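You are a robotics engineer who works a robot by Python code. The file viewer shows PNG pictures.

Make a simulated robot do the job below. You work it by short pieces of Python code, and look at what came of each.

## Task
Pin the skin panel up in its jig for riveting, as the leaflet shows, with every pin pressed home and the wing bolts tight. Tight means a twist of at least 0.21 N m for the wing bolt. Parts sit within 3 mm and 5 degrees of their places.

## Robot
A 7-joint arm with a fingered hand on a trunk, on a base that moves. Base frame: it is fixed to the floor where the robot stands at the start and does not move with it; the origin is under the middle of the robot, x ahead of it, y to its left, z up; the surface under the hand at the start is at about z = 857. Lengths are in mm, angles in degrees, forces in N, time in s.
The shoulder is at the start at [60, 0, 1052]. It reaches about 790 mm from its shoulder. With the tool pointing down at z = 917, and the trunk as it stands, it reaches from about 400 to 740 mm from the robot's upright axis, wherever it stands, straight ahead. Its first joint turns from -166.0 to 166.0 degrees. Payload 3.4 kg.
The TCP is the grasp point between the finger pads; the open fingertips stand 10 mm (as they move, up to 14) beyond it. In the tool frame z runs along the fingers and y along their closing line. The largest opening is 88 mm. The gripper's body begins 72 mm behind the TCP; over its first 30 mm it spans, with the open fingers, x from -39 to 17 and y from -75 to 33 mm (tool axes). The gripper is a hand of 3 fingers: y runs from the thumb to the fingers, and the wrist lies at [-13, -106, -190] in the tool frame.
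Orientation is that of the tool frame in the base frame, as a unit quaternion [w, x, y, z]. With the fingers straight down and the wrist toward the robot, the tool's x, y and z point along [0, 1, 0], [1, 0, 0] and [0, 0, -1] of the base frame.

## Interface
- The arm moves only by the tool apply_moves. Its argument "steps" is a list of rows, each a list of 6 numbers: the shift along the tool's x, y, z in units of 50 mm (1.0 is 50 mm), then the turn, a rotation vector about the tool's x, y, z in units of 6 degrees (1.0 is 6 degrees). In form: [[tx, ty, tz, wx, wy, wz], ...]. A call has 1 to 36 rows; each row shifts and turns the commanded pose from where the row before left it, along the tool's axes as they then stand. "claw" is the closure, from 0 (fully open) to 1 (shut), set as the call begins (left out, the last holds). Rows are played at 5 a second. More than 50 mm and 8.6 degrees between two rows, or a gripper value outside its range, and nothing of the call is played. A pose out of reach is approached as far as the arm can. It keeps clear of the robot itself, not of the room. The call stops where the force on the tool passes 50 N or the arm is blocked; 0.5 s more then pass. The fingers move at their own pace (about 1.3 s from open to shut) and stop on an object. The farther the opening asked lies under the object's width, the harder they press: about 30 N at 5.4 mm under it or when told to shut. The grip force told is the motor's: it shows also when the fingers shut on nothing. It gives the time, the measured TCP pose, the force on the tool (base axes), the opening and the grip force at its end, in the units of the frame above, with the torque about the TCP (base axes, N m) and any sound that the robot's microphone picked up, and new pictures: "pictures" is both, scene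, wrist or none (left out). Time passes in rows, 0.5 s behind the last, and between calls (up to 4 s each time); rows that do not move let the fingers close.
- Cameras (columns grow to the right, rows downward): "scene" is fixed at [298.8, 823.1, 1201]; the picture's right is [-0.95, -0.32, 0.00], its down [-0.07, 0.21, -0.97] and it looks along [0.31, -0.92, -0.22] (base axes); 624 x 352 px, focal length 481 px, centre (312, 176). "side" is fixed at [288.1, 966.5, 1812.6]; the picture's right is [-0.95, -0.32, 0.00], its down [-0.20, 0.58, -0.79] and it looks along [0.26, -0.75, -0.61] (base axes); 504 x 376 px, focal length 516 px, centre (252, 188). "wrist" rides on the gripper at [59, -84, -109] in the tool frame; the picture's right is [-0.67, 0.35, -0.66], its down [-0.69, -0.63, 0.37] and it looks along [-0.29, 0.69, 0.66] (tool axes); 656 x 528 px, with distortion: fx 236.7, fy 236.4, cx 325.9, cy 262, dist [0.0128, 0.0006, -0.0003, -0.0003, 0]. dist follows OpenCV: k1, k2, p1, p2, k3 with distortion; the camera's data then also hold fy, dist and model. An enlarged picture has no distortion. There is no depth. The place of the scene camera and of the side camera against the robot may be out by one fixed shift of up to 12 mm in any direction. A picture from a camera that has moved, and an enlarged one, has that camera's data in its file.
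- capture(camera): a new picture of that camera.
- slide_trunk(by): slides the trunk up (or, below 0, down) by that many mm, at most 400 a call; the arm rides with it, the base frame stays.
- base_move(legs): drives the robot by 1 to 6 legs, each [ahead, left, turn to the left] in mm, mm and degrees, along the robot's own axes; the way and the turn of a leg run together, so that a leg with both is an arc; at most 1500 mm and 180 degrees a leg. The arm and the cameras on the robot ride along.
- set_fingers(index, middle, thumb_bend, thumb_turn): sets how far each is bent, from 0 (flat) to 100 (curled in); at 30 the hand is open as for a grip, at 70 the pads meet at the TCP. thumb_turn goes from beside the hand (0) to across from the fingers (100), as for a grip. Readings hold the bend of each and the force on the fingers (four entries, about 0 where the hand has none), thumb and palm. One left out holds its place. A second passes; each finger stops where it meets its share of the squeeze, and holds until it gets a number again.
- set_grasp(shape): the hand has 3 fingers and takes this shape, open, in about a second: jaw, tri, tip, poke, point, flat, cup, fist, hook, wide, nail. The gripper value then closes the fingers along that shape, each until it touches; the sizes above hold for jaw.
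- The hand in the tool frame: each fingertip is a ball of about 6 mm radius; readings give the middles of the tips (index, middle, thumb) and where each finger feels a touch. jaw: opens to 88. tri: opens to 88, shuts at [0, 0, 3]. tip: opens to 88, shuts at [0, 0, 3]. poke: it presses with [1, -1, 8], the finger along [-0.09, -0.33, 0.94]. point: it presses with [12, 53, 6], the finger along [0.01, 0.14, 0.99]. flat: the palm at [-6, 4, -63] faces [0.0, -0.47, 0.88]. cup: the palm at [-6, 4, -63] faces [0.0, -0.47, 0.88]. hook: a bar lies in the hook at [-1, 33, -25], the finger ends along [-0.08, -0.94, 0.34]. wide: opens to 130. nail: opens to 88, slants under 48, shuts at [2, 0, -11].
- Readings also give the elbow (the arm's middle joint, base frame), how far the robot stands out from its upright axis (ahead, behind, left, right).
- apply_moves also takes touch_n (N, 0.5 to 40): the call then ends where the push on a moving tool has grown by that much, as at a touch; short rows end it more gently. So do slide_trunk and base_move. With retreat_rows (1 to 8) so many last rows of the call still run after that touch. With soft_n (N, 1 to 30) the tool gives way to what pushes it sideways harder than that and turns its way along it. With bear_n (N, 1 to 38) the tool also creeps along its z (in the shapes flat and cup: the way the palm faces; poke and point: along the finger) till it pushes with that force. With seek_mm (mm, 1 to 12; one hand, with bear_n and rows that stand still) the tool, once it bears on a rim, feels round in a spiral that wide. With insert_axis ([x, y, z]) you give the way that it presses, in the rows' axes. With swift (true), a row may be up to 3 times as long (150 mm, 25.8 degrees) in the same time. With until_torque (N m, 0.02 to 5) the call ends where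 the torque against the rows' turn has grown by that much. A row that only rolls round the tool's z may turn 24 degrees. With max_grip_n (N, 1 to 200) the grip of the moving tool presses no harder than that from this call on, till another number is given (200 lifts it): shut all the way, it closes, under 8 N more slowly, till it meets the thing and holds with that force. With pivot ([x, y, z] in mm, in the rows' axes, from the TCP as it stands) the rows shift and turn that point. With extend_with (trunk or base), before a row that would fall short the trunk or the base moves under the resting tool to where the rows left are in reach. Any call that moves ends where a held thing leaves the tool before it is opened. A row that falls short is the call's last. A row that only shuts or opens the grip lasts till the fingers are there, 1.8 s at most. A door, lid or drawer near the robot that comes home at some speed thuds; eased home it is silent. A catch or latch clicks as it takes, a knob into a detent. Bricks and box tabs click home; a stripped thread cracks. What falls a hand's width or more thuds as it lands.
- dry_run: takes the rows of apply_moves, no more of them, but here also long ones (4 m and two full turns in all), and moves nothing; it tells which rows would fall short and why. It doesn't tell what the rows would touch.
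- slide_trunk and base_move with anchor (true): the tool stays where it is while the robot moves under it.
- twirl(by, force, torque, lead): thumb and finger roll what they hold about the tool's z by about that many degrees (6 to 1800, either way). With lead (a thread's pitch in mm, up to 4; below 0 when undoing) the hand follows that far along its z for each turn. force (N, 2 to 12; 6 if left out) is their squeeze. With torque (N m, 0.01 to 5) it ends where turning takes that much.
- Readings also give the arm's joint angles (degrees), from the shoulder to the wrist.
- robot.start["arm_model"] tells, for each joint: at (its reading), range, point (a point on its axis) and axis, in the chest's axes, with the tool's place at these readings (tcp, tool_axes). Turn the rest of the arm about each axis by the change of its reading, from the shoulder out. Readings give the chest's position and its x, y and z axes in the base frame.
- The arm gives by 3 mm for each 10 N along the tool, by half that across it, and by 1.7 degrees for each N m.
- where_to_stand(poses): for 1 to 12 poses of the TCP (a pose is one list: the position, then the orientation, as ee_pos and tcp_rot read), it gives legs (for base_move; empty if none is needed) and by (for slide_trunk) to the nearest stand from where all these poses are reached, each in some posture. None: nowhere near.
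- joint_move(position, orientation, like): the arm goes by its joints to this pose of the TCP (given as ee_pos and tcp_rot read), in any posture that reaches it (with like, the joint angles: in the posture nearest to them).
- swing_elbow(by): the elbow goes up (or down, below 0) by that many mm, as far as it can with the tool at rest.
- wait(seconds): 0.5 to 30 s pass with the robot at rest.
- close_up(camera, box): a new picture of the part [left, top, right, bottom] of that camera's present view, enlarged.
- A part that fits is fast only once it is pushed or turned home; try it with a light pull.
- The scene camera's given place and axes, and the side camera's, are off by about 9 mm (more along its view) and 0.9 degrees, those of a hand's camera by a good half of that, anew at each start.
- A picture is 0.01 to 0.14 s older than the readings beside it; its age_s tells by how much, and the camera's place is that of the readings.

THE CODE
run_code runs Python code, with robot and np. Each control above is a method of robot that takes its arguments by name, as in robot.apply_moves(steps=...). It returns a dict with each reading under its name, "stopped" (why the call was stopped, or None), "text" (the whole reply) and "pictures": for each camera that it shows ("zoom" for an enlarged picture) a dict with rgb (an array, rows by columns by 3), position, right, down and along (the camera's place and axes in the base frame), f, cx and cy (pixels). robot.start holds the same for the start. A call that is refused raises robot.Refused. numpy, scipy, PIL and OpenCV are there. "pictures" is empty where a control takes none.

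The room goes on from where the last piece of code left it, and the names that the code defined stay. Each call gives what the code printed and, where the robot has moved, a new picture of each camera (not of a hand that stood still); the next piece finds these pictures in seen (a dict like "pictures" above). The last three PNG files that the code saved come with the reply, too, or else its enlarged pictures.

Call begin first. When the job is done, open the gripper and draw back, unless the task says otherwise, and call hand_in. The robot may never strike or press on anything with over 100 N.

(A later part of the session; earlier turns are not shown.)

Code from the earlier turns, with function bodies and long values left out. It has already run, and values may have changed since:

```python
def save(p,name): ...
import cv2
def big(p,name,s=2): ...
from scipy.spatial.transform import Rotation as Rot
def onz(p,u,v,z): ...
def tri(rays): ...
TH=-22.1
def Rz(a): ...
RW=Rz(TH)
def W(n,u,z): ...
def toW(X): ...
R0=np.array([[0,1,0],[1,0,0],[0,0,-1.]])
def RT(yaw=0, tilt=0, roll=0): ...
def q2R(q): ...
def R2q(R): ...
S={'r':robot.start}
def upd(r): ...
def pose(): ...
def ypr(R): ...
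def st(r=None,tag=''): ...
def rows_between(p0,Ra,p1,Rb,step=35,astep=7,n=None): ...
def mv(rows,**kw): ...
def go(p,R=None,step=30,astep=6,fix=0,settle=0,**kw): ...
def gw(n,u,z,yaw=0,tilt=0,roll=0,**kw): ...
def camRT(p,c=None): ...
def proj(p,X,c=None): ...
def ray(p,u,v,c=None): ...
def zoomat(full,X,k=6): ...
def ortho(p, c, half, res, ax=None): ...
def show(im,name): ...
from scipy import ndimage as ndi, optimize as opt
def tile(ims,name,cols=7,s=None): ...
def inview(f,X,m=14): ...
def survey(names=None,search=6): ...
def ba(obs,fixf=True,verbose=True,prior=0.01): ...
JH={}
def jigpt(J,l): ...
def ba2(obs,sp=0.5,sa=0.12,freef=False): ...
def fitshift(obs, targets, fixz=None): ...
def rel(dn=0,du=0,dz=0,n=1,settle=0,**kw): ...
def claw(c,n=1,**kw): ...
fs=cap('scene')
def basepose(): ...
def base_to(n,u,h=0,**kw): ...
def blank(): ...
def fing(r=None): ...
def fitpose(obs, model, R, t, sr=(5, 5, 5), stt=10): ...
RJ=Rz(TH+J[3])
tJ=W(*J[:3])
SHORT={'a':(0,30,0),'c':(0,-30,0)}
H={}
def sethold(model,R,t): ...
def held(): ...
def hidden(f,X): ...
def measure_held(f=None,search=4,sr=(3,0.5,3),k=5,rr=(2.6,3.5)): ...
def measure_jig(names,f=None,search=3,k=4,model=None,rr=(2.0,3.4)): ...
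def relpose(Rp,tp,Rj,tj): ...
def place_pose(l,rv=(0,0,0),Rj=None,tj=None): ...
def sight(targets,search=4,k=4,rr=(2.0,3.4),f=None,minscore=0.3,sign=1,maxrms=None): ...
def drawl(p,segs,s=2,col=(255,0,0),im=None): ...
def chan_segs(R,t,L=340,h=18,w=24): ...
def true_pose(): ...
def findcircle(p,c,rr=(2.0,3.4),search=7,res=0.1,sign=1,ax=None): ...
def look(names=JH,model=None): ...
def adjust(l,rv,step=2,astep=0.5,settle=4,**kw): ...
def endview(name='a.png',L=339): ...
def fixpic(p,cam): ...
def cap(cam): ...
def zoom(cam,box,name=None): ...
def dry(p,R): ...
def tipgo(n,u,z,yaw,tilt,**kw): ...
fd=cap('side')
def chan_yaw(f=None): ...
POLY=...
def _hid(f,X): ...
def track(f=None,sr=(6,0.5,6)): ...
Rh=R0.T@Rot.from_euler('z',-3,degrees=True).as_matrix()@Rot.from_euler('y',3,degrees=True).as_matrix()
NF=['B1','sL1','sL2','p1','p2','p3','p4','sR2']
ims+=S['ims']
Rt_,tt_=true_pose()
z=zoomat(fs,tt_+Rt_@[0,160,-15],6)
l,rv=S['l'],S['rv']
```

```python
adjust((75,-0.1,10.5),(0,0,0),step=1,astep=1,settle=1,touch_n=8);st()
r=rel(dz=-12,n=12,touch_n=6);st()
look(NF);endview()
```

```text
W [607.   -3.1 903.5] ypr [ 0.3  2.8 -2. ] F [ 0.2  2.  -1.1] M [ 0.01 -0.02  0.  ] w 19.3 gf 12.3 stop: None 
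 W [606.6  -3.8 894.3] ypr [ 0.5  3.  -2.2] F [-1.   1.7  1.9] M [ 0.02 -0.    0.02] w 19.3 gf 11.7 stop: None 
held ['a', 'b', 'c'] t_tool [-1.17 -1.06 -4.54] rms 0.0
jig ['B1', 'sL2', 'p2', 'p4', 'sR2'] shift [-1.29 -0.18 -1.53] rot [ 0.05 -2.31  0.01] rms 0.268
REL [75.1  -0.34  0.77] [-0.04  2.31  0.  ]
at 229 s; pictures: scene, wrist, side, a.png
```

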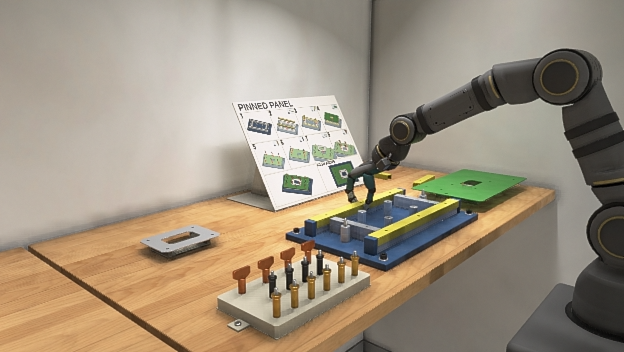

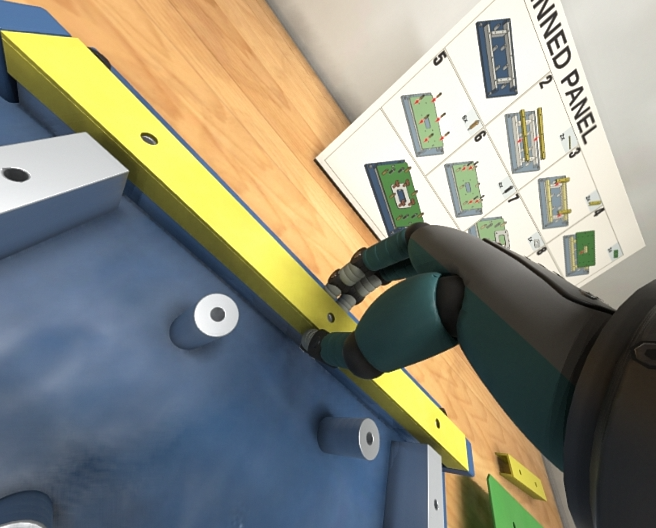

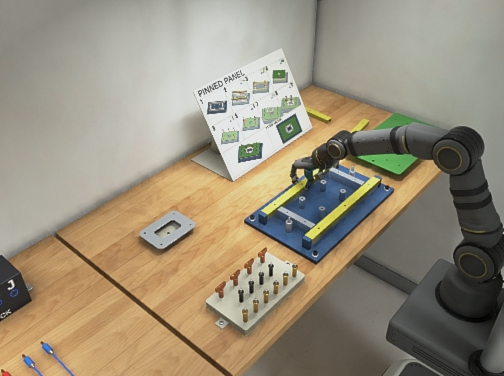

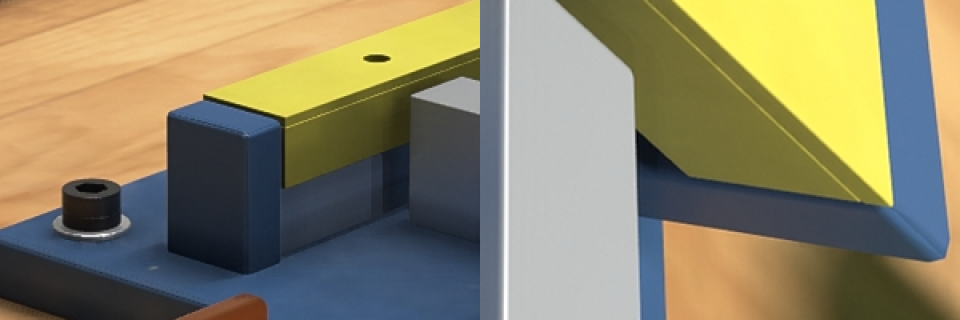

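```python
claw(0.5,3);rel(dz=20,n=2);claw(0.0,1)
gw(520,0,1050,settle=1)
for k in ('F1','F2','F3','B1','B2','B3'): JH[k]=(JH[k][0],JH[k][1],2.5)
POLY_OPEN=np.array([[265,420],[280,375],[345,335],[375,295],[325,268],[340,240],[415,215],[490,232],[615,295],[656,270],[656,528],[560,528],[555,470],[455,358],[375,392],[300,430]],np.float32);POLY_SHUT=POLY
def check(names,ref,z=2.5,model=None,rr=(2.6,3.5)):
    model=model or JH
    f=cap('wrist');Rj,tj=measure_jig(ref,f)
    T={n:tj+Rj@np.array([model[n][0],model[n][1],z]) for n in names};T={n:X for n,X in T.items() if not _hid(f,X)}
    o=sight(T,f=f,rr=rr)
    for k,d in o.items(): print(k,Rj.T@(d['X']-T[k]),round(d['r'],2))
POLY=POLY_OPEN
check(['F1','F2','F3','B1','B2','B3'],['p1','p2','p3','p4','sL1','sL2','sR1','sR2']);show(np.hstack(S['ims']),'a.png')
```

```text
jig ['p1', 'p2', 'p3', 'p4', 'sL1', 'sL2'] shift [ 0.04  0.44 -1.39] rot [-0.04  0.   -0.02] rms 0.026
F1 [-0.13 -0.29 -0.  ] 2.78
F2 [-0.3   0.13  0.  ] 3.14
F3 [-0.36  0.12  0.  ] 3.12
B1 [ 0.37 -0.4  -0.  ] 3.1
B2 [ 0.3  -0.41 -0.  ] 3.1
at 239 s; pictures: scene, wrist, side, a.png
```

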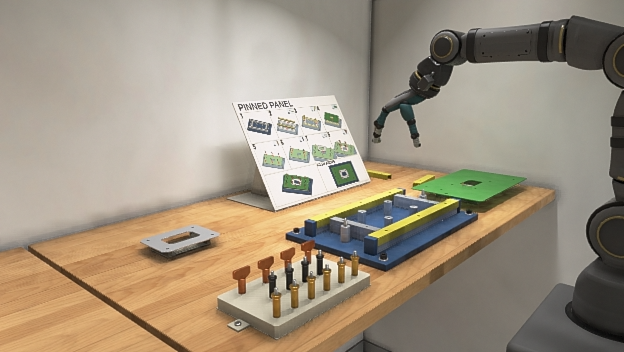

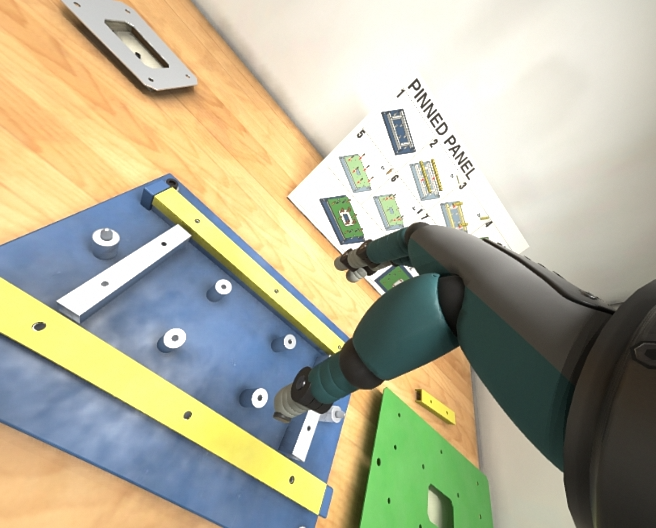

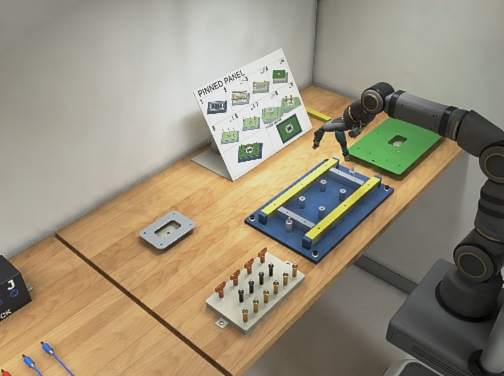

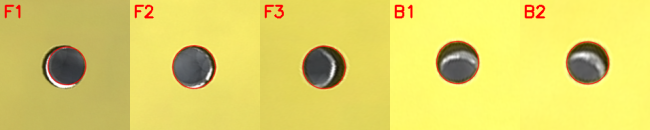

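```python
base_to(100,-290)
gw(650,-440,1010,0,0,settle=1);st();print(S['r']['joint angles'],S['r']['stands out'])
f=cap('wrist');z=zoom('wrist',[0,100,420,438])
im,_=ortho(f,W(720,-450,867),(230,200),0.5);show(im,'a.png')
```

```text
base [ 103.9 -292.7    1.2] None
 W [ 648.9 -442.4 1010.8] ypr [0.1 0.1 0.1] F [-0.3 -0.6 -0.2] M [-0.01 -0.04  0.  ] w 82.4 gf 0.1 stop: None 
[18.1, 15.7, -7.8, 79.7, 20.9, 51.9, -32.0] [608.0, 267.0, 265.0, 280.0]
at 243 s; pictures: scene, wrist, side, a.png
```

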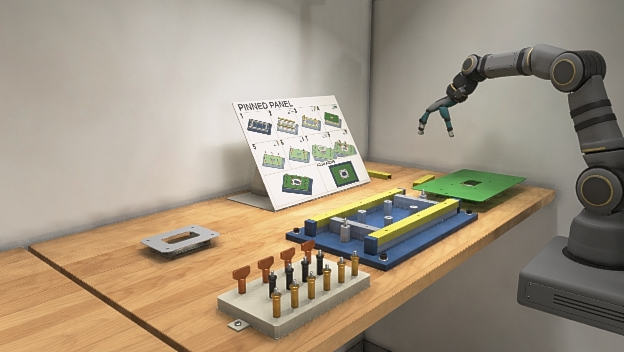

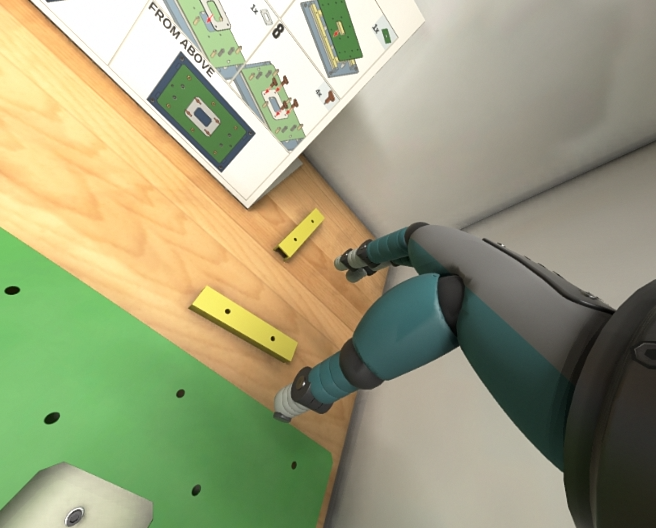

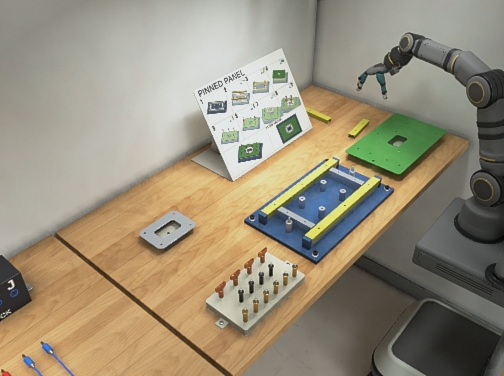

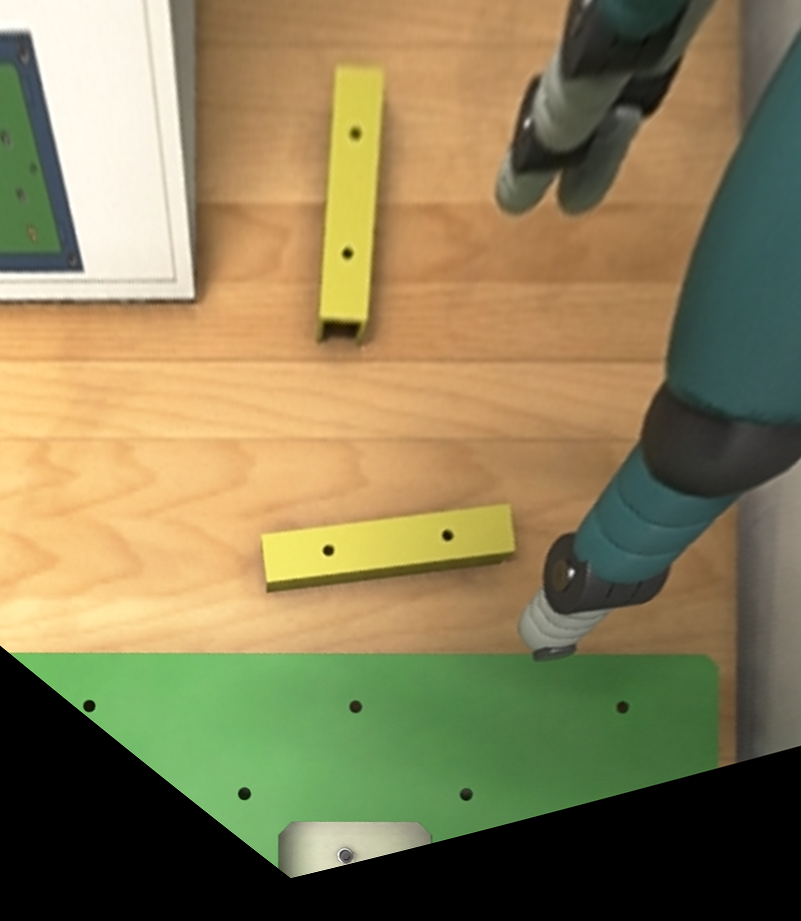

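```python
POLY=POLY_SHUT
r=upd(robot.set_grasp(shape='jaw'));claw(0.56,3);fing()
Rc=Rz(TH+7.2);tc=W(678.7,-443.7,867.5)
g=tc+Rc@np.array([0,-27,0]);w=toW(g)
gw(w[0],w[1],905,7.2,0,step=20,settle=1);st()
sethold(SHORT,Rc,tc);Rp,tp=measure_held(search=5,sr=(0.1,0.1,3));print(toW(tp),np.degrees(Rot.from_matrix(RW.T@Rp).as_rotvec()))
ims=S['ims']
z=zoomat(cap('wrist'),tp,3);im,_=ortho(z,tp,(20,70),0.1,(Rp[:,0],Rp[:,1]));show(im,'a.png')
w=toW(tp+Rp@np.array([0,-27,0]));yw=np.degrees(Rot.from_matrix(RW.T@Rp).as_rotvec())[2]
r=gw(w[0],w[1],862.5,yw,0,step=3,touch_n=3);st();fing()
```

```text
tips [[5.6, 25.0, 2.8], [-9.5, 24.6, 3.0], [0.0, -25.6, 1.9]] ff [0.1, 0.0, 0.0, 0.0, 0.0, 0.0] touch None bend [53.0, 53.0, 52.0, 100.0]
 W [ 683.7 -469.5  904.3] ypr [7.1 0.  0.3] F [0.5 0.5 0.4] M [ 0.   -0.01  0.02] w 38.8 gf 0.1 stop: None 
held ['a', 'c'] t_tool [25.77 -1.46 36.68] rms 0.0
[ 678.99 -443.93  867.73] [0.   0.   7.11]
 W [ 681.6 -470.   863.6] ypr [ 7.3 -0.2 -0. ] F [-0.   0.1 -0.4] M [-0.04  0.03  0.01] w 38.8 gf 0.1 stop: None 
   tips [[5.2, 25.8, 2.9], [-9.5, 24.6, 3.0], [0.0, -25.6, 1.9]] ff [0.0, 0.1, 0.0, 0.0, 0.1, 0.0] touch None bend [52.0, 53.0, 52.0, 100.0]
at 251 s; pictures: scene, wrist, side, a.png
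```

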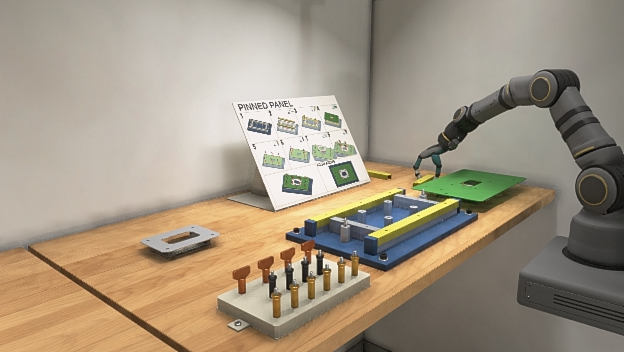

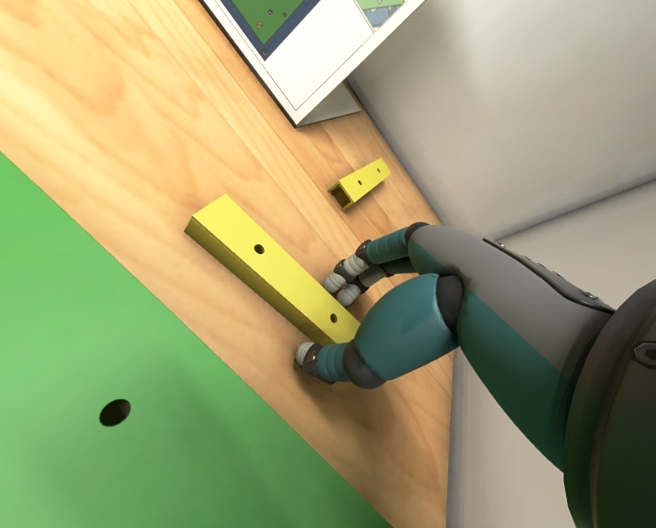

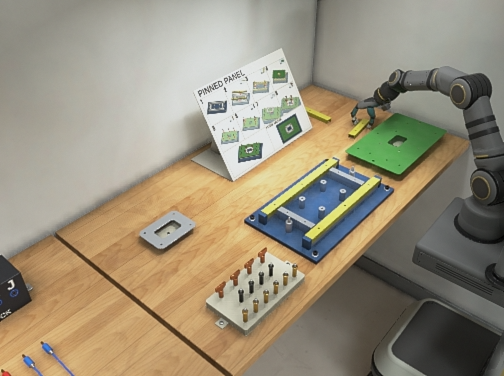

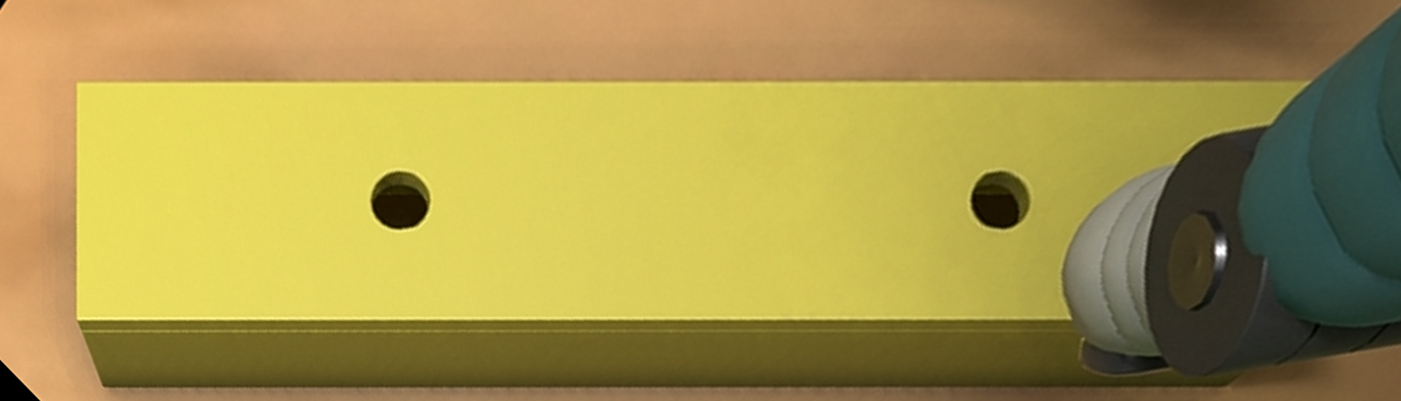

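```python
SHORT={'a':(0,30,0),'c':(0,-30,0)}
def measure_short(f=None):
    f=f or cap('wrist');R,t=held();S['ax']=(R[:,0],R[:,1])
    T={k_:t+R@np.array(v,float) for k_,v in SHORT.items()}
    z=zoomat(f,t+R@np.array([0,15,0.]),3)
    o={}
    for k_,X in T.items():
        d=findcircle(z,X,rr=(2.6,3.3),search=7);d['p']=z;o[k_]=d
    S['ax']=None
    a,c=o['a']['X'],o['c']['X'];e=(a-c)/np.linalg.norm(a-c);s=np.linalg.norm(a-c)/60;nn=np.cross(e,R[:,2])
    ts=np.arange(-4,4,0.05);prof=0
    for q in (-4,-2,0,2,4):
        uv=proj(z,a+e*((32.25*s+ts)[:,None])+nn*q)
        prof=prof+np.stack([ndi.map_coordinates(z['rgb'][...,ch].astype(float),[uv[:,1],uv[:,0]],order=1) for ch in range(3)],1)
    g=np.linalg.norm(ndi.gaussian_filter1d(prof,2,axis=0,order=1),axis=1);te=ts[g.argmax()]
    o['e']=dict(p=z,uv=proj(z,a+e*(32.25*s+te)))
    md=dict(SHORT,e=(0,62.25,0))
    R,t,er=fitpose(o,md,R,t,sr=(3,0.5,5),stt=2);sethold(SHORT,R,t)
    S['ims']=[cv2.resize(o[k_]['vis'],(130,130),interpolation=cv2.INTER_AREA) for k_ in 'ac']
    print('held t_tool',H['t'],'edge',round(te,2),'scores',[round(o[k_]['score'],2) for k_ in 'ac'],'rms',round(er,3),'R',np.degrees(Rot.from_matrix(R0@H['R']).as_rotvec()))
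    return R,t
sethold(SHORT,Rp,tp);measure_short()
r=claw(1,5,max_grip_n=12);st();fing()
rel(dz=8,n=2);rel(dz=70,n=5,settle=2);st();measure_short()
gw(640,-330,990,7,0,step=20)
base_to(20,-60);st()
gw(560,-60,980,50,0,step=15,astep=3);gw(560,0,980,90,0,step=15,astep=3,settle=3);st();print(S['r']['joint angles']);measure_short();show(np.hstack(S['ims']),'a.png')
```

```text
held t_tool [26.8  -0.01 -4.58] edge 0.1 scores [np.float64(0.95), np.float64(0.91)] rms 0.001 R [ 0.22 -0.16  0.17]
 W [ 681.5 -470.   863.4] ypr [ 7.3 -0.3 -0. ] F [ 0.5  0.1 -0.2] M [-0.    0.01 -0.03] w 19.4 gf 12.5 stop: None 
   tips [[5.2, 14.7, 2.9], [-10.7, 15.0, 3.0], [0.1, -17.2, 2.0]] ff [7.1, 3.9, 0.0, 0.0, 11.0, 0.0] touch [[4.7, 11.4, 2.9], [-9.2, 11.7, 3.2], [-0.6, -12.9, 2.0]] bend [62.0, 62.0, 61.0, 100.0]
 W [ 682.2 -469.2  941.3] ypr [ 7.3 -0.3 -0. ] F [ 0.9 -0.8 -0.1] M [-0.02  0.01 -0.03] w 19.3 gf 11.9 stop: None 
held t_tool [26.81 -1.05 -3.48] edge -1.25 scores [np.float64(0.91), np.float64(0.74)] rms 0.002 R [-2.37 -0.16  0.06]
base [ 17.7 -55.2  -0.2] None
 W [ 552.9 -108.8  988.1] ypr [5.8 0.1 0.2] F [-0.   0.3 -0.4] M [-0.02  0.    0.04] w 18.8 gf 12.0 stop: None 
 W [559.8   0.  979.5] ypr [90.4  0.2  0.3] F [-0.2 -0.1  0. ] M [ 0.   -0.01 -0.02] w 18.8 gf 11.6 stop: None 
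[12.5, 38.6, 13.8, 52.4, 28.6, 91.5, -91.8]
held t_tool [27.77 -2.32 -6.07] edge 2.25 scores [np.float64(0.95), np.float64(0.6)] rms 0.005 R [ 1.94 -0.12  2.24]
at 267 s; pictures: scene, wrist, side, a.png
```

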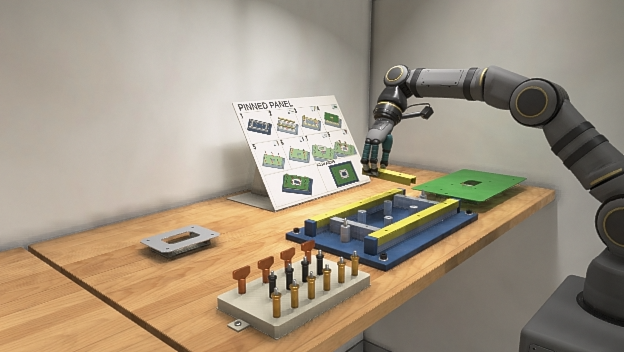

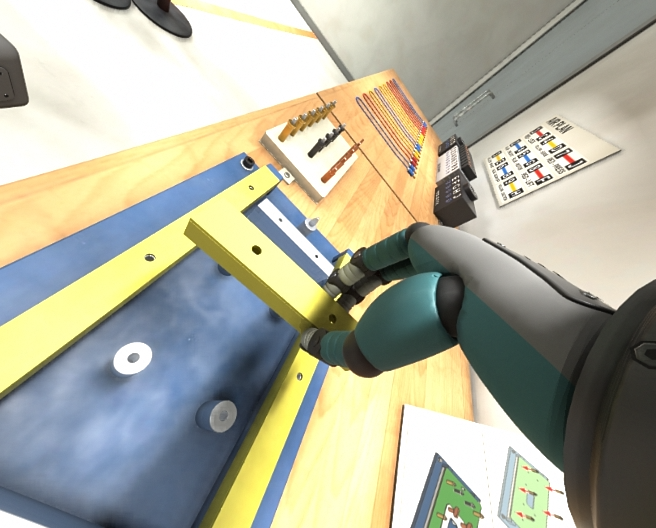

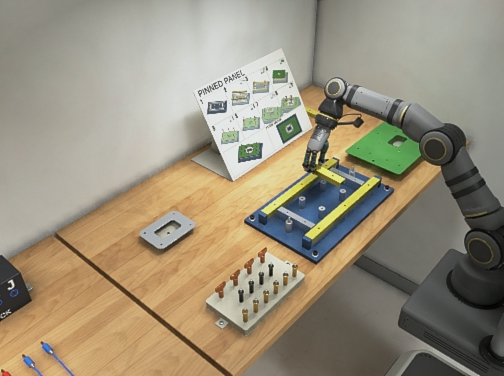

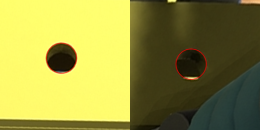

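```python
S['RB']=Rz(90)
def place_pose(l,rv=(0,0,0),Rj=None,tj=None):
    Rj=RJ if Rj is None else Rj;tj=tJ if tj is None else tj
    Rp=Rj@S['RB']@Rot.from_rotvec(np.radians(rv)).as_matrix();tp=tj+Rj@np.array(l,float)
    Rt=Rp@H['R'].T;return tp-Rt@H['t'],Rt
def relpose(Rp,tp,Rj,tj): return Rj.T@(tp-tj),np.degrees(Rot.from_matrix(S['RB'].T@Rj.T@Rp).as_rotvec())
def true_pose():
    l,rv=S['l'],S['rv'];return RJ@S['RB']@Rot.from_rotvec(np.radians(rv)).as_matrix(),tJ+RJ@l
JH['F1']=(-75.3,125.1,2.5);JH['F2']=(-75.3,0.1,2.5);JH['F3']=(-75.3,-124.9,2.5)
JH['B1']=(75.3,124.6,2.5);JH['B2']=(75.3,-0.4,2.5);JH['B3']=(75.3,-125.4,2.5)
def look2(names):
    f=cap('wrist');Rp,tp=measure_short(f);ims=S['ims'];Rj,tj=measure_jig(names,f,rr=(2.4,3.4));S['ims']=ims+S['ims']
    l,rv=relpose(Rp,tp,Rj,tj);print('REL',l,rv);S.update(Rj=Rj,tj=tj,l=l,rv=rv,f=f)
def sview(L=124.5):
    Rt_,tt_=true_pose();sg=chan_segs(Rt_,tt_,L,16,23.8)
    z=zoomat(fs,tt_,6);a=drawl(z,sg,s=1);z=zoomat(fd,tt_,6);b=drawl(z,sg,s=1)
    c=np.zeros((130,1128,3),np.uint8);h=np.hstack(S['ims'])[:,:1128];c[:,:h.shape[1]]=h
    show(np.vstack([np.hstack([a,b[12:364]]),c]),'a.png')
go(*place_pose((0,130,42),(0,10,0)),step=10,astep=2,settle=3);st()
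NS=['F1','F2','B1','p1','p2','p3','p4','sL1','sL2']
look2(NS);sview()
```

```text
W [560.2 127.4 935.7] ypr [ 87.7 -10.2  -2.8] F [ 0.  -0.9 -0.3] M [ 0.    0.   -0.01] w 18.9 gf 11.9 stop: None 
held t_tool [26.99 -0.05 -2.94] edge -2.45 scores [np.float64(0.89), np.float64(0.69)] rms 0.006 R [-3.26 -0.15 -1.44]
jig ['F1', 'p1', 'p2', 'sL1', 'sL2'] shift [ 0.17  0.71 -0.18] rot [ 0.    0.   -0.05] rms 0.058
REL [  0.96 132.19  40.88] [-6.07 10.15 -3.09]
at 271 s; pictures: scene, wrist, side, a.png
```

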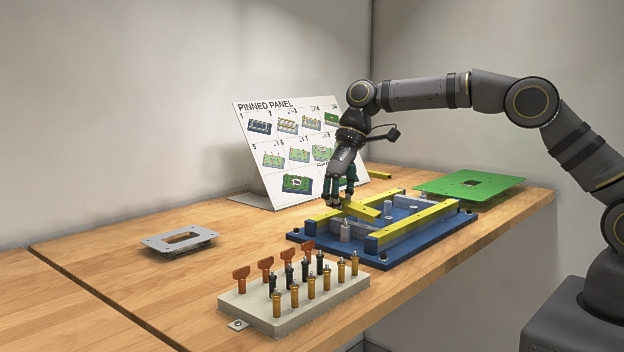

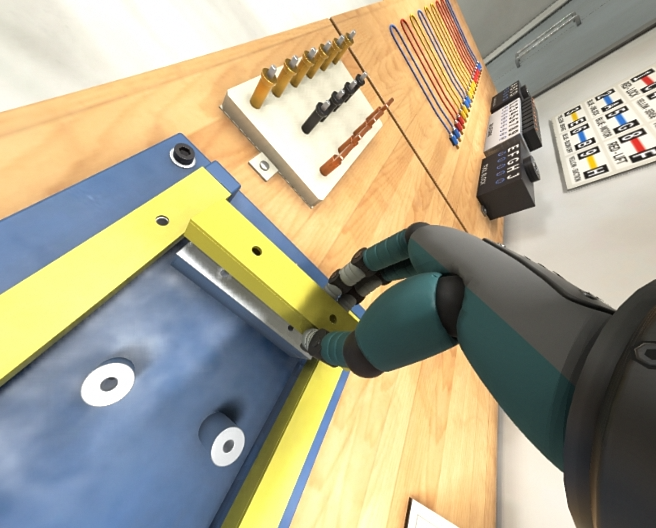

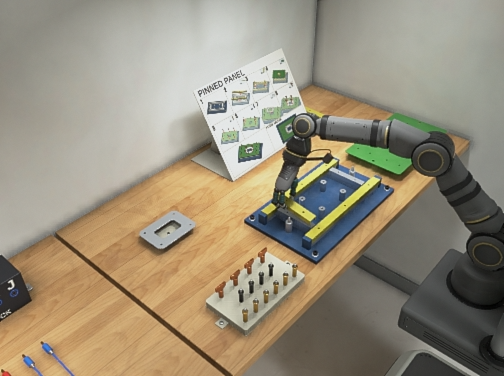

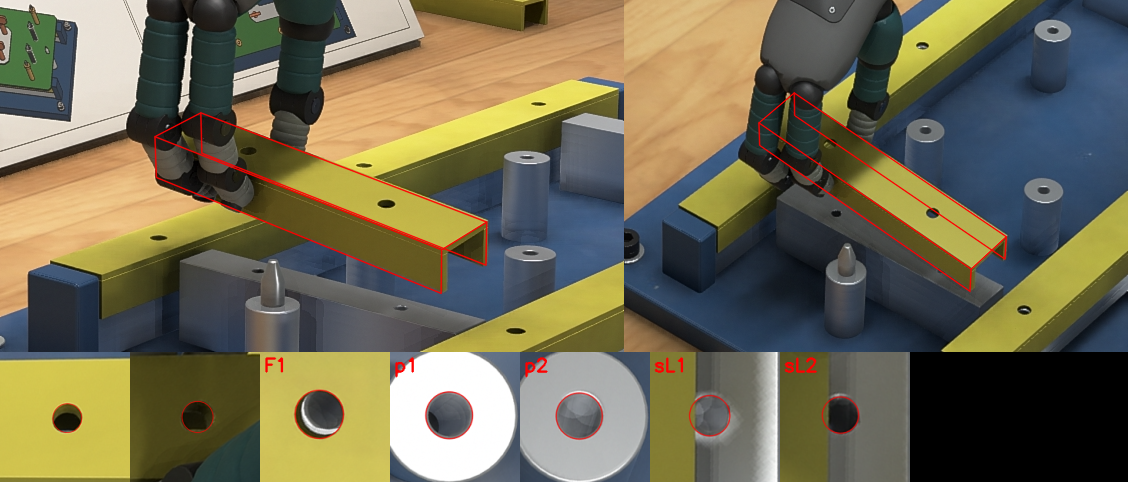

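```python
def fitrays(rays,R,t,sr=(5,0.5,5),stt=3):
    def res(x):
        Rr=R@Rot.from_rotvec(np.radians(x[3:])).as_matrix();o=[]
        for l,oo,dd,sg in rays:
            v=t+x[:3]+Rr@np.asarray(l,float)-oo;o.append((v-dd*(v@dd))/sg)
        return np.concatenate(o+[x[:3]/stt,x[3:]/np.array(sr)])
    f=opt.least_squares(res,np.zeros(6),loss='cauchy',f_scale=3)
    e=np.linalg.norm(f.fun[:-6].reshape(-1,3),axis=1)*np.array([r[3] for r in rays])
    return R@Rot.from_rotvec(np.radians(f.x[3:])).as_matrix(),t+f.x[:3],e
def look2(names,fixed=('side','scene'),fnames='ac'):
    f=cap('wrist');Rj,tj=measure_jig(names,f,rr=(2.4,3.4));ims=S['ims']
    R,t=held();M=Rj@RJ.T;rays=[];tags=[]
    S['ax']=(R[:,0],R[:,1]);z=zoomat(f,t+R@np.array([0,15,0.]),3)
    for k_,v in SHORT.items():
        d=findcircle(z,t+R@np.array(v,float),rr=(2.7,3.3),search=6);ims.append(cv2.resize(d['vis'],(130,130),interpolation=cv2.INTER_AREA))
        if d['score']>0.4: rays.append((v,*ray(z,*d['uv']),0.06));tags.append('w'+k_)
    for cam in fixed:
        Rt_=M.T@R;tt_=tJ+M.T@(t-tj);S['ax']=(Rt_[:,0],Rt_[:,1]);z=zoomat({'side':fd,'scene':fs}[cam],tt_,6)
        for k_ in fnames:
            v=SHORT[k_];d=findcircle(z,tt_+Rt_@np.array(v,float),rr=(2.7,3.3),search=6)
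            if d['score']>0.55 and d['rms']<0.15:
                oo,dd=ray(z,*d['uv']);rays.append((v,tj+M@(oo-tJ),M@dd,0.15));tags.append(cam+k_);ims.append(cv2.resize(d['vis'],(130,130),interpolation=cv2.INTER_AREA))
    S['ax']=None
    R,t,e=fitrays(rays,R,t,sr=(3,0.3,3),stt=1);sethold(SHORT,R,t);print('held',H['t'],dict(zip(tags,e.round(2).tolist())))
    S['ims']=ims[::-1]
    l,rv=relpose(R,t,Rj,tj);print('REL',l,rv);S.update(Rj=Rj,tj=tj,l=l,rv=rv,f=f)
NS=['F1','p1','p2','p3','p4']
look2(NS)
adjust((0,130.5,24),(0,10,0),astep=1);look2(NS);sview()
```

```text
jig ['F1', 'p1', 'p2'] shift [ 0.19  0.72 -0.2 ] rot [ 0.    0.02 -0.05] rms 0.022
held [27.1  -0.24 -3.21] {'wa': 0.04, 'wc': 0.04, 'sidea': 0.05, 'scenea': 0.03, 'scenec': 0.13}
REL [  0.81 132.05  41.19] [-5.82 10.16 -2.85]
jig ['F1', 'p1', 'p2'] shift [ 0.27  0.51 -0.36] rot [-0.01 -0.01 -0.  ] rms 0.016
held [26.82 -0.87 -3.3 ] {'wa': 0.04, 'wc': 0.04, 'sidea': 0.04, 'scenea': 0.03, 'scenec': 0.19}
REL [ -0.08 128.9   22.81] [ 0.22 10.03  1.02]
at 274 s; pictures: scene, wrist, side, a.png
```

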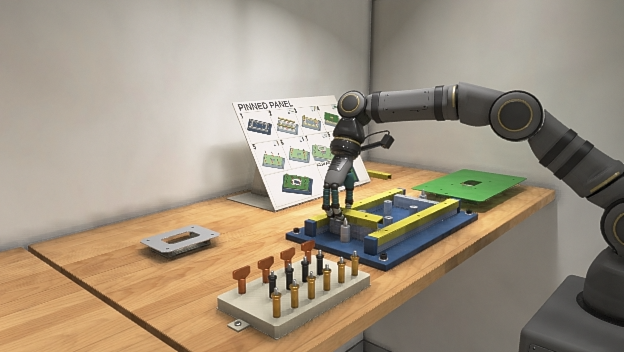

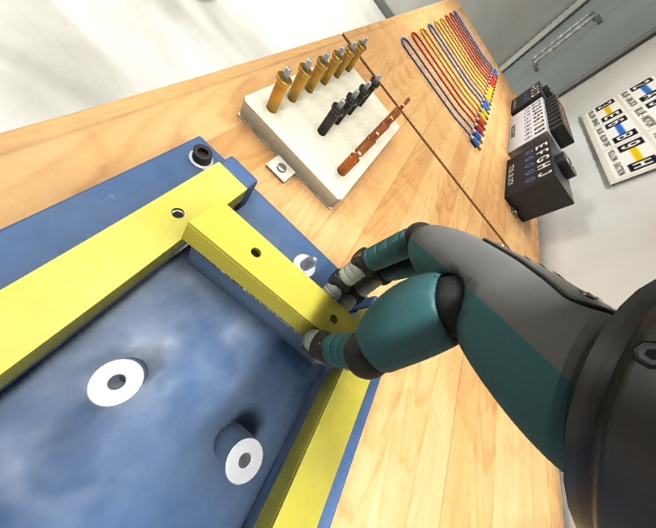

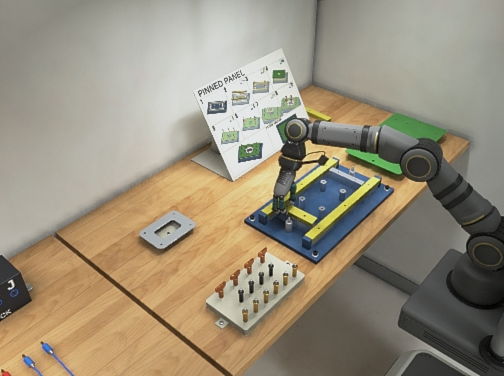

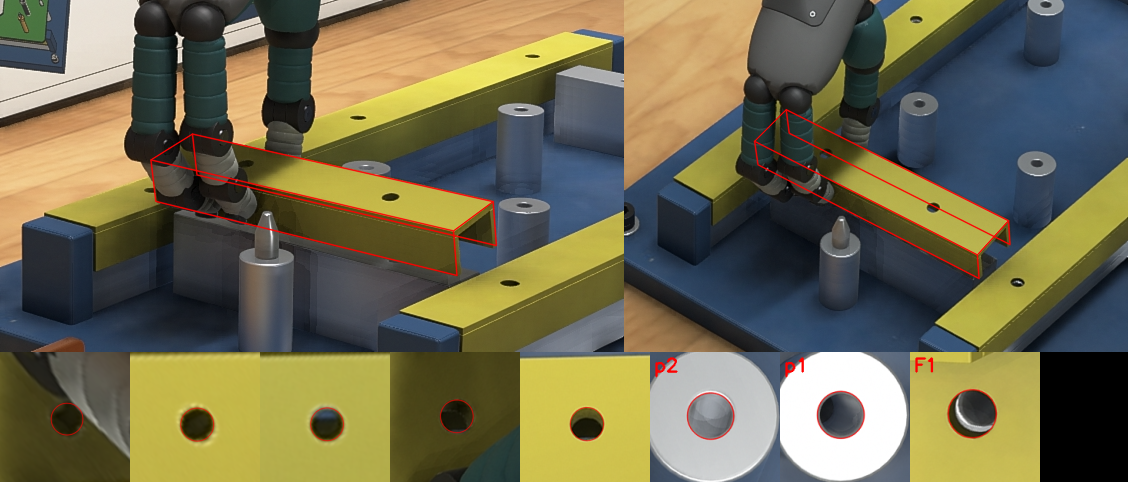

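```python
adjust((0,130.5,11.5),(0,10,0),step=1,settle=0,touch_n=2.5);st();look2(NS)
if S['l'][2]<15.2:
    r=rel(du=-(S['l'][1]-127.8)-0.8,dz=-0.5,n=5,settle=2);st();look2(NS)
sview()
```

```text
STOPPED stopped in row 11: the force on the tool changed by as much as was asked; the commanded pose now lies on the row's line, as far along as the tool got
 W [557.7 127.3 907.2] ypr [ 90.4 -10.    3.1] F [ 0.  -0.9 -1.2] M [0.02 0.01 0.03] w 19.0 gf 11.8 stop: stopped in row 11: the force on the tool changed by as much as was asked; the commanded pose now lies on the row's line, as far along as the tool got 
jig ['F1', 'p1', 'p2'] shift [-0.84  0.22 -0.5 ] rot [0.02 0.05 0.04] rms 0.03
held [27.05 -0.57 -3.1 ] {'wa': 0.02, 'wc': 0.06, 'sidea': 0.09, 'sidec': 0.12, 'scenea': 0.07, 'scenec': 0.06}
REL [ -0.11 131.2   15.76] [-0.11  9.81 -0.37]
at 277 s; pictures: scene, wrist, side, a.png
```

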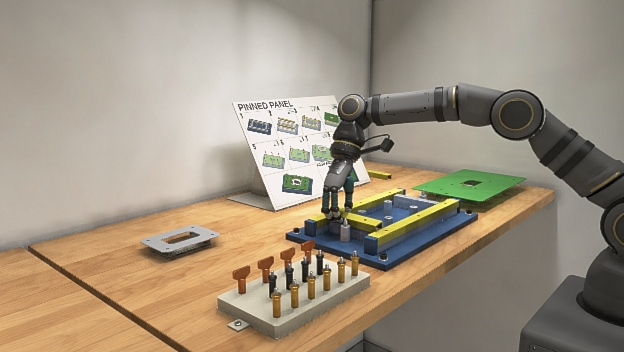

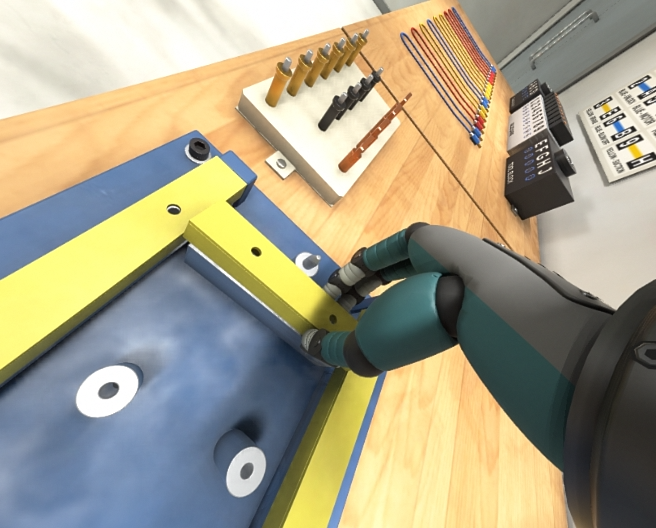

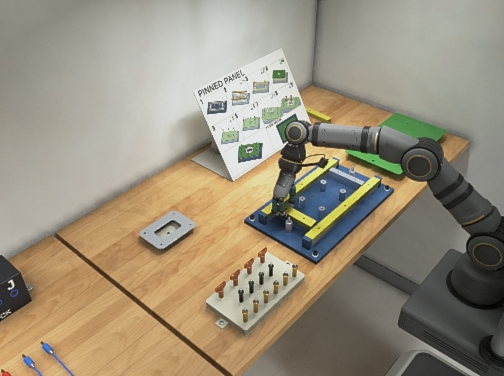

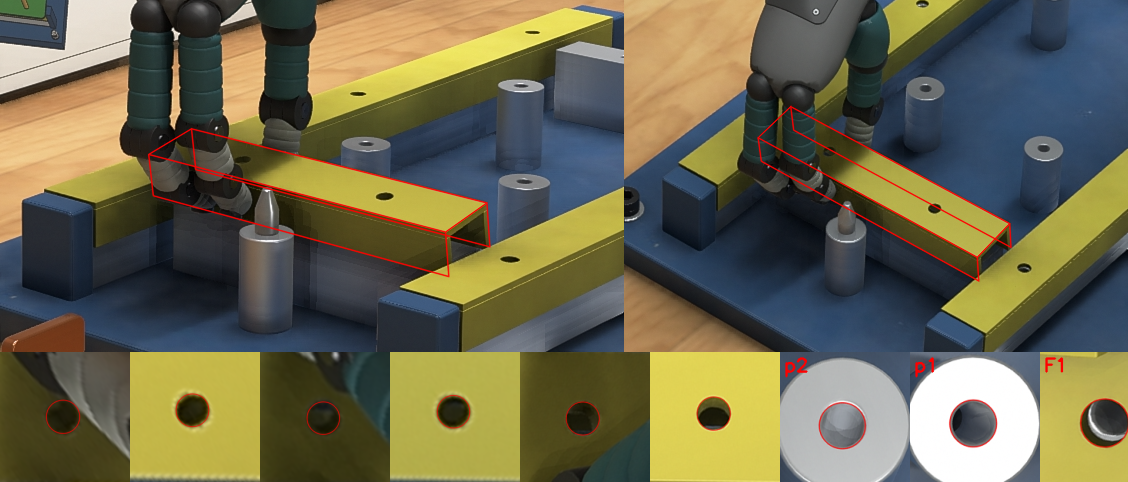

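```python
r=rel(du=-0.5,dz=-2.2,n=3,settle=1);st()
r=rel(du=-3.6,n=5,settle=2);st();look2(NS)
l=S['l']
if l[2]<14.5 and abs(l[1]-127.6)<0.9:
    adjust((0,125,10.5),(0,0,0),step=1,astep=1,settle=1,touch_n=8);st()
    r=rel(dz=-12,n=12,touch_n=6);st();look2(NS)
sview()
```

```text
W [558.1 126.2 905.6] ypr [90.4 -9.9  3.1] F [ 0.3 -0.6 -0.9] M [-0.02 -0.05  0.01] w 19.0 gf 12.1 stop: None 
 W [558.  123.3 904.2] ypr [90.4 -9.9  3.1] F [-0.5  1.6 -1. ] M [ 0.    0.   -0.04] w 18.9 gf 12.0 stop: None 
jig ['F1', 'p1', 'p2'] shift [-0.11  0.17 -1.29] rot [-0.    0.01 -0.01] rms 0.019
held [27.05 -0.57 -2.9 ] {'wa': 0.04, 'wc': 0.03, 'sidea': 0.01, 'sidec': 0.06, 'scenea': 0.01, 'scenec': 0.08}
REL [ -0.64 127.25  13.35] [-0.39  9.76  0.01]
 W [558.5 122.2 902.1] ypr [90.3 -0.6  3.6] F [-0.6  0.5  0. ] M [ 0.03 -0.02 -0.02] w 18.4 gf 12.1 stop: None 
STOPPED stopped in row 12: the force on the tool changed by as much as was asked; the commanded pose now lies on the row's line, as far along as the tool got
 W [559.1 122.3 893.6] ypr [90.2 -0.5  3.6] F [ 0.7 -0.4  2. ] M [-0.    0.01 -0.03] w 18.4 gf 11.5 stop: stopped in row 12: the force on the tool changed by as much as was asked; the commanded pose now lies on the row's line, as far along as the tool got 
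jig ['F1', 'p1'] shift [ 0.12  0.53 -0.76] rot [-0.01 -0.    0.01] rms 0.003
held [26.99 -0.73 -2.91] {'wa': 0.01, 'wc': 0.0, 'sidea': 0.05, 'scenea': 0.02}
REL [  0.34 125.09   2.49] [ 0.15  0.49 -0.09]
at 285 s; pictures: scene, wrist, side, a.png
```

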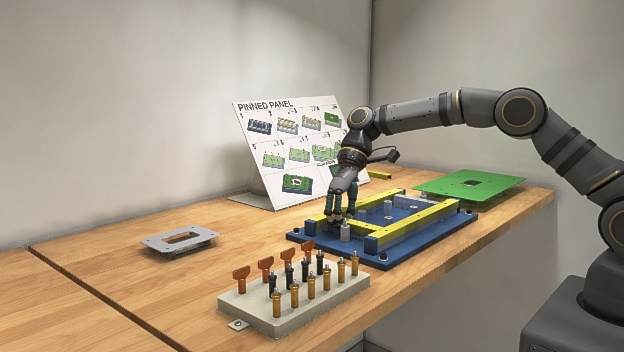

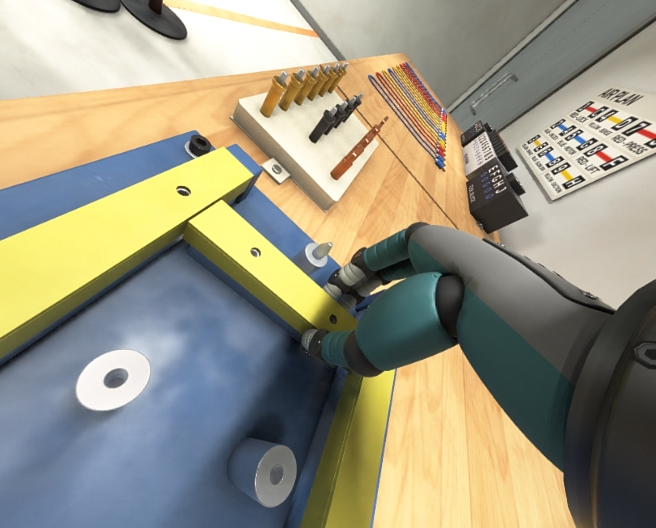

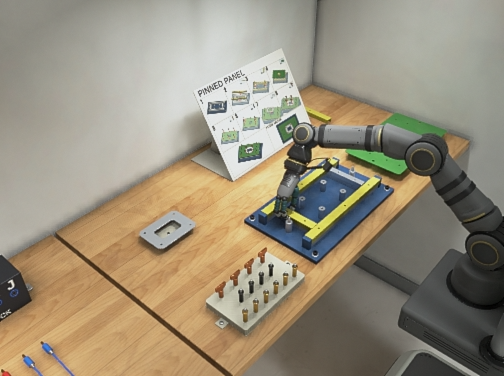

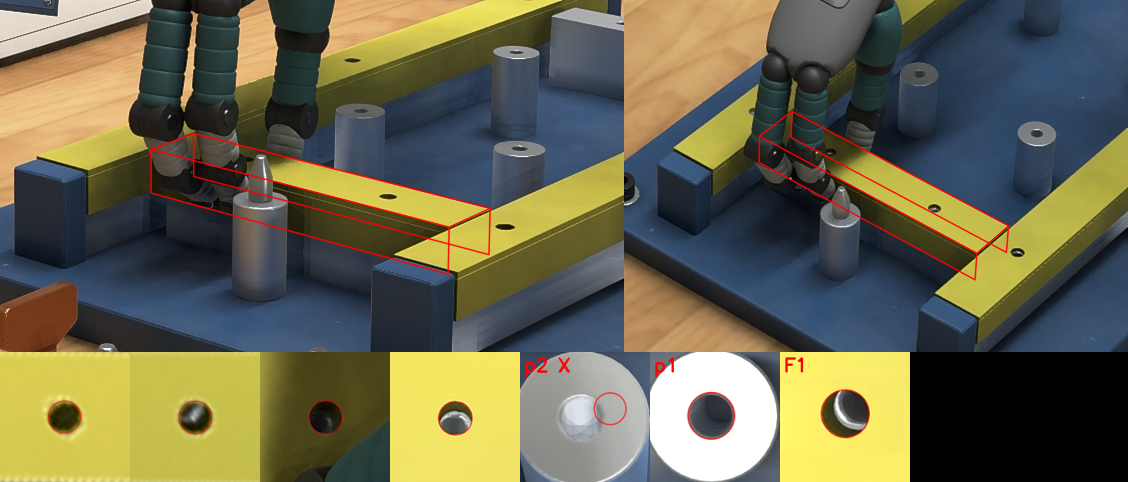

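```python
claw(0.6,3);rel(dz=25,n=3);rel(dz=60,n=2)
gw(560,0,1000,45,0,step=25,astep=5);gw(580,-60,1000,20,0,step=25,astep=5)
base_to(100,-335);base_to(158,-335);st()
for ro in (-15,-20,-25): print(ro,dry(W(817,-423,862),RT(86.2,0,ro)))
for yw in (60,70): print(yw,dry(W(817,-423,862),RT(yw,0,-15)))
```

```text
base [  98.1 -332.6   -0.6] None
base [ 159.6 -337.1   -0.5] None
 W [ 719.9 -344.9  998.1] ypr [20.   0.1 -0.1] F [ 0.2 -0.  -0.3] M [ 0.04  0.01 -0.01] w 33.9 gf 0.1 stop: None 
-15 would fall short: row 9 (row 9: the arm is stretched; short by 18.0 mm and 7.0 degrees; no clear posture reaches the last pose from here; it does with the base 100.0 mm ahead and 0.0 to the left; it does with the tool turned by [-13.0, -27.0, 0.0] degrees about the base axes; with extend_with the robot looks for a place from which the rows are in reach)
fingertips at the last pose, as now bent (base frame): [[604.0, -676.0, 858.0], [617.0, -681.0, 862.0], [588.0, -720.0, 859.0]]
-20 every row is in reach
fingertips at the last pose, as now bent (base frame): [[605.0, -676.0, 858.0], [617.0, -681.0, 862.0], [589.0, -720.0, 859.0]]
-25 every row is in reach
fingertips at the last pose, as now bent (base frame): [[605.0, -676.0, 857.0], [617.0, -681.0, 863.0], [589.0, -720.0, 859.0]]
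60 every row is in reach
fingertips at the last pose, as now bent (base frame): [[614.0, -681.0, 858.0], [623.0, -691.0, 861.0], [580.0, -714.0, 859.0]]
70 every row is in reach
fingertips at the last pose, as now bent (base frame): [[611.0, -678.0, 858.0], [621.0, -687.0, 861.0], [583.0, -717.0, 859.0]]
at 295 s; pictures: scene, wrist, side
```

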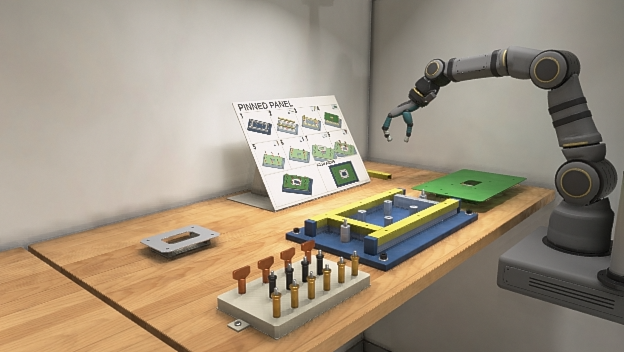

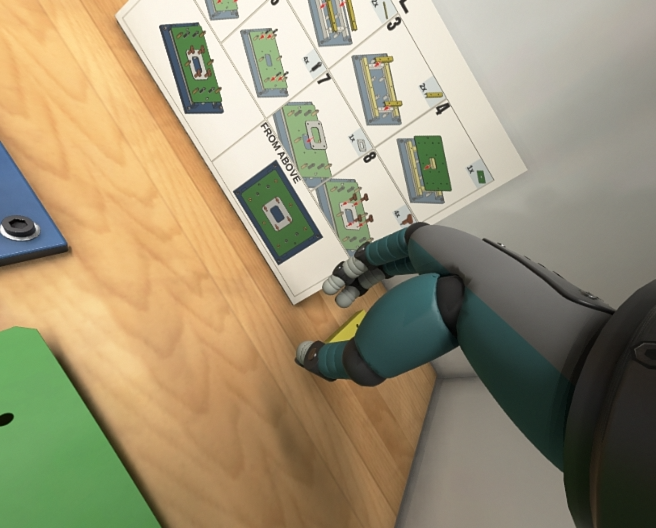

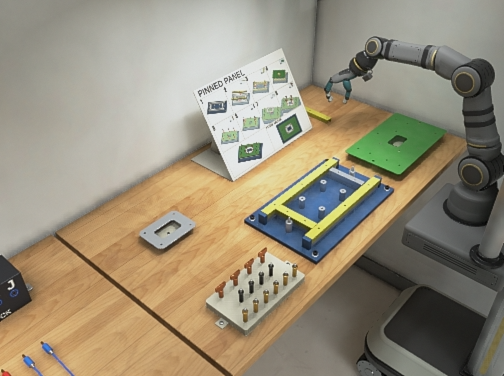

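```python
claw(0.54,1)
gw(720,-390,950,55,0,-10,step=20,astep=5);gw(760,-405,920,86.2,0,-22,step=15,astep=4,settle=1);st();print(S['r']['joint angles'],toW(S['r']['elbow']))
p=pose()[0];z1=zoomat(fs,p+W(-60,-70,90),3);z2=zoomat(fd,p+W(-60,-70,90),3);show(np.hstack([z1['rgb'],z2['rgb'][12:364]]),'a.png')
```

```text
W [ 762.4 -404.9  918.8] ypr [ 86.2  -0.1 -21.8] F [ 0.8 -0.3  0. ] M [-0.02  0.01  0.  ] w 39.5 gf 0.1 stop: None 
[27.4, 40.8, 15.0, 61.8, 33.1, 71.0, -119.9] [ 392.04 -423.52 1130.2 ]
at 301 s; pictures: scene, wrist, side, a.png
```

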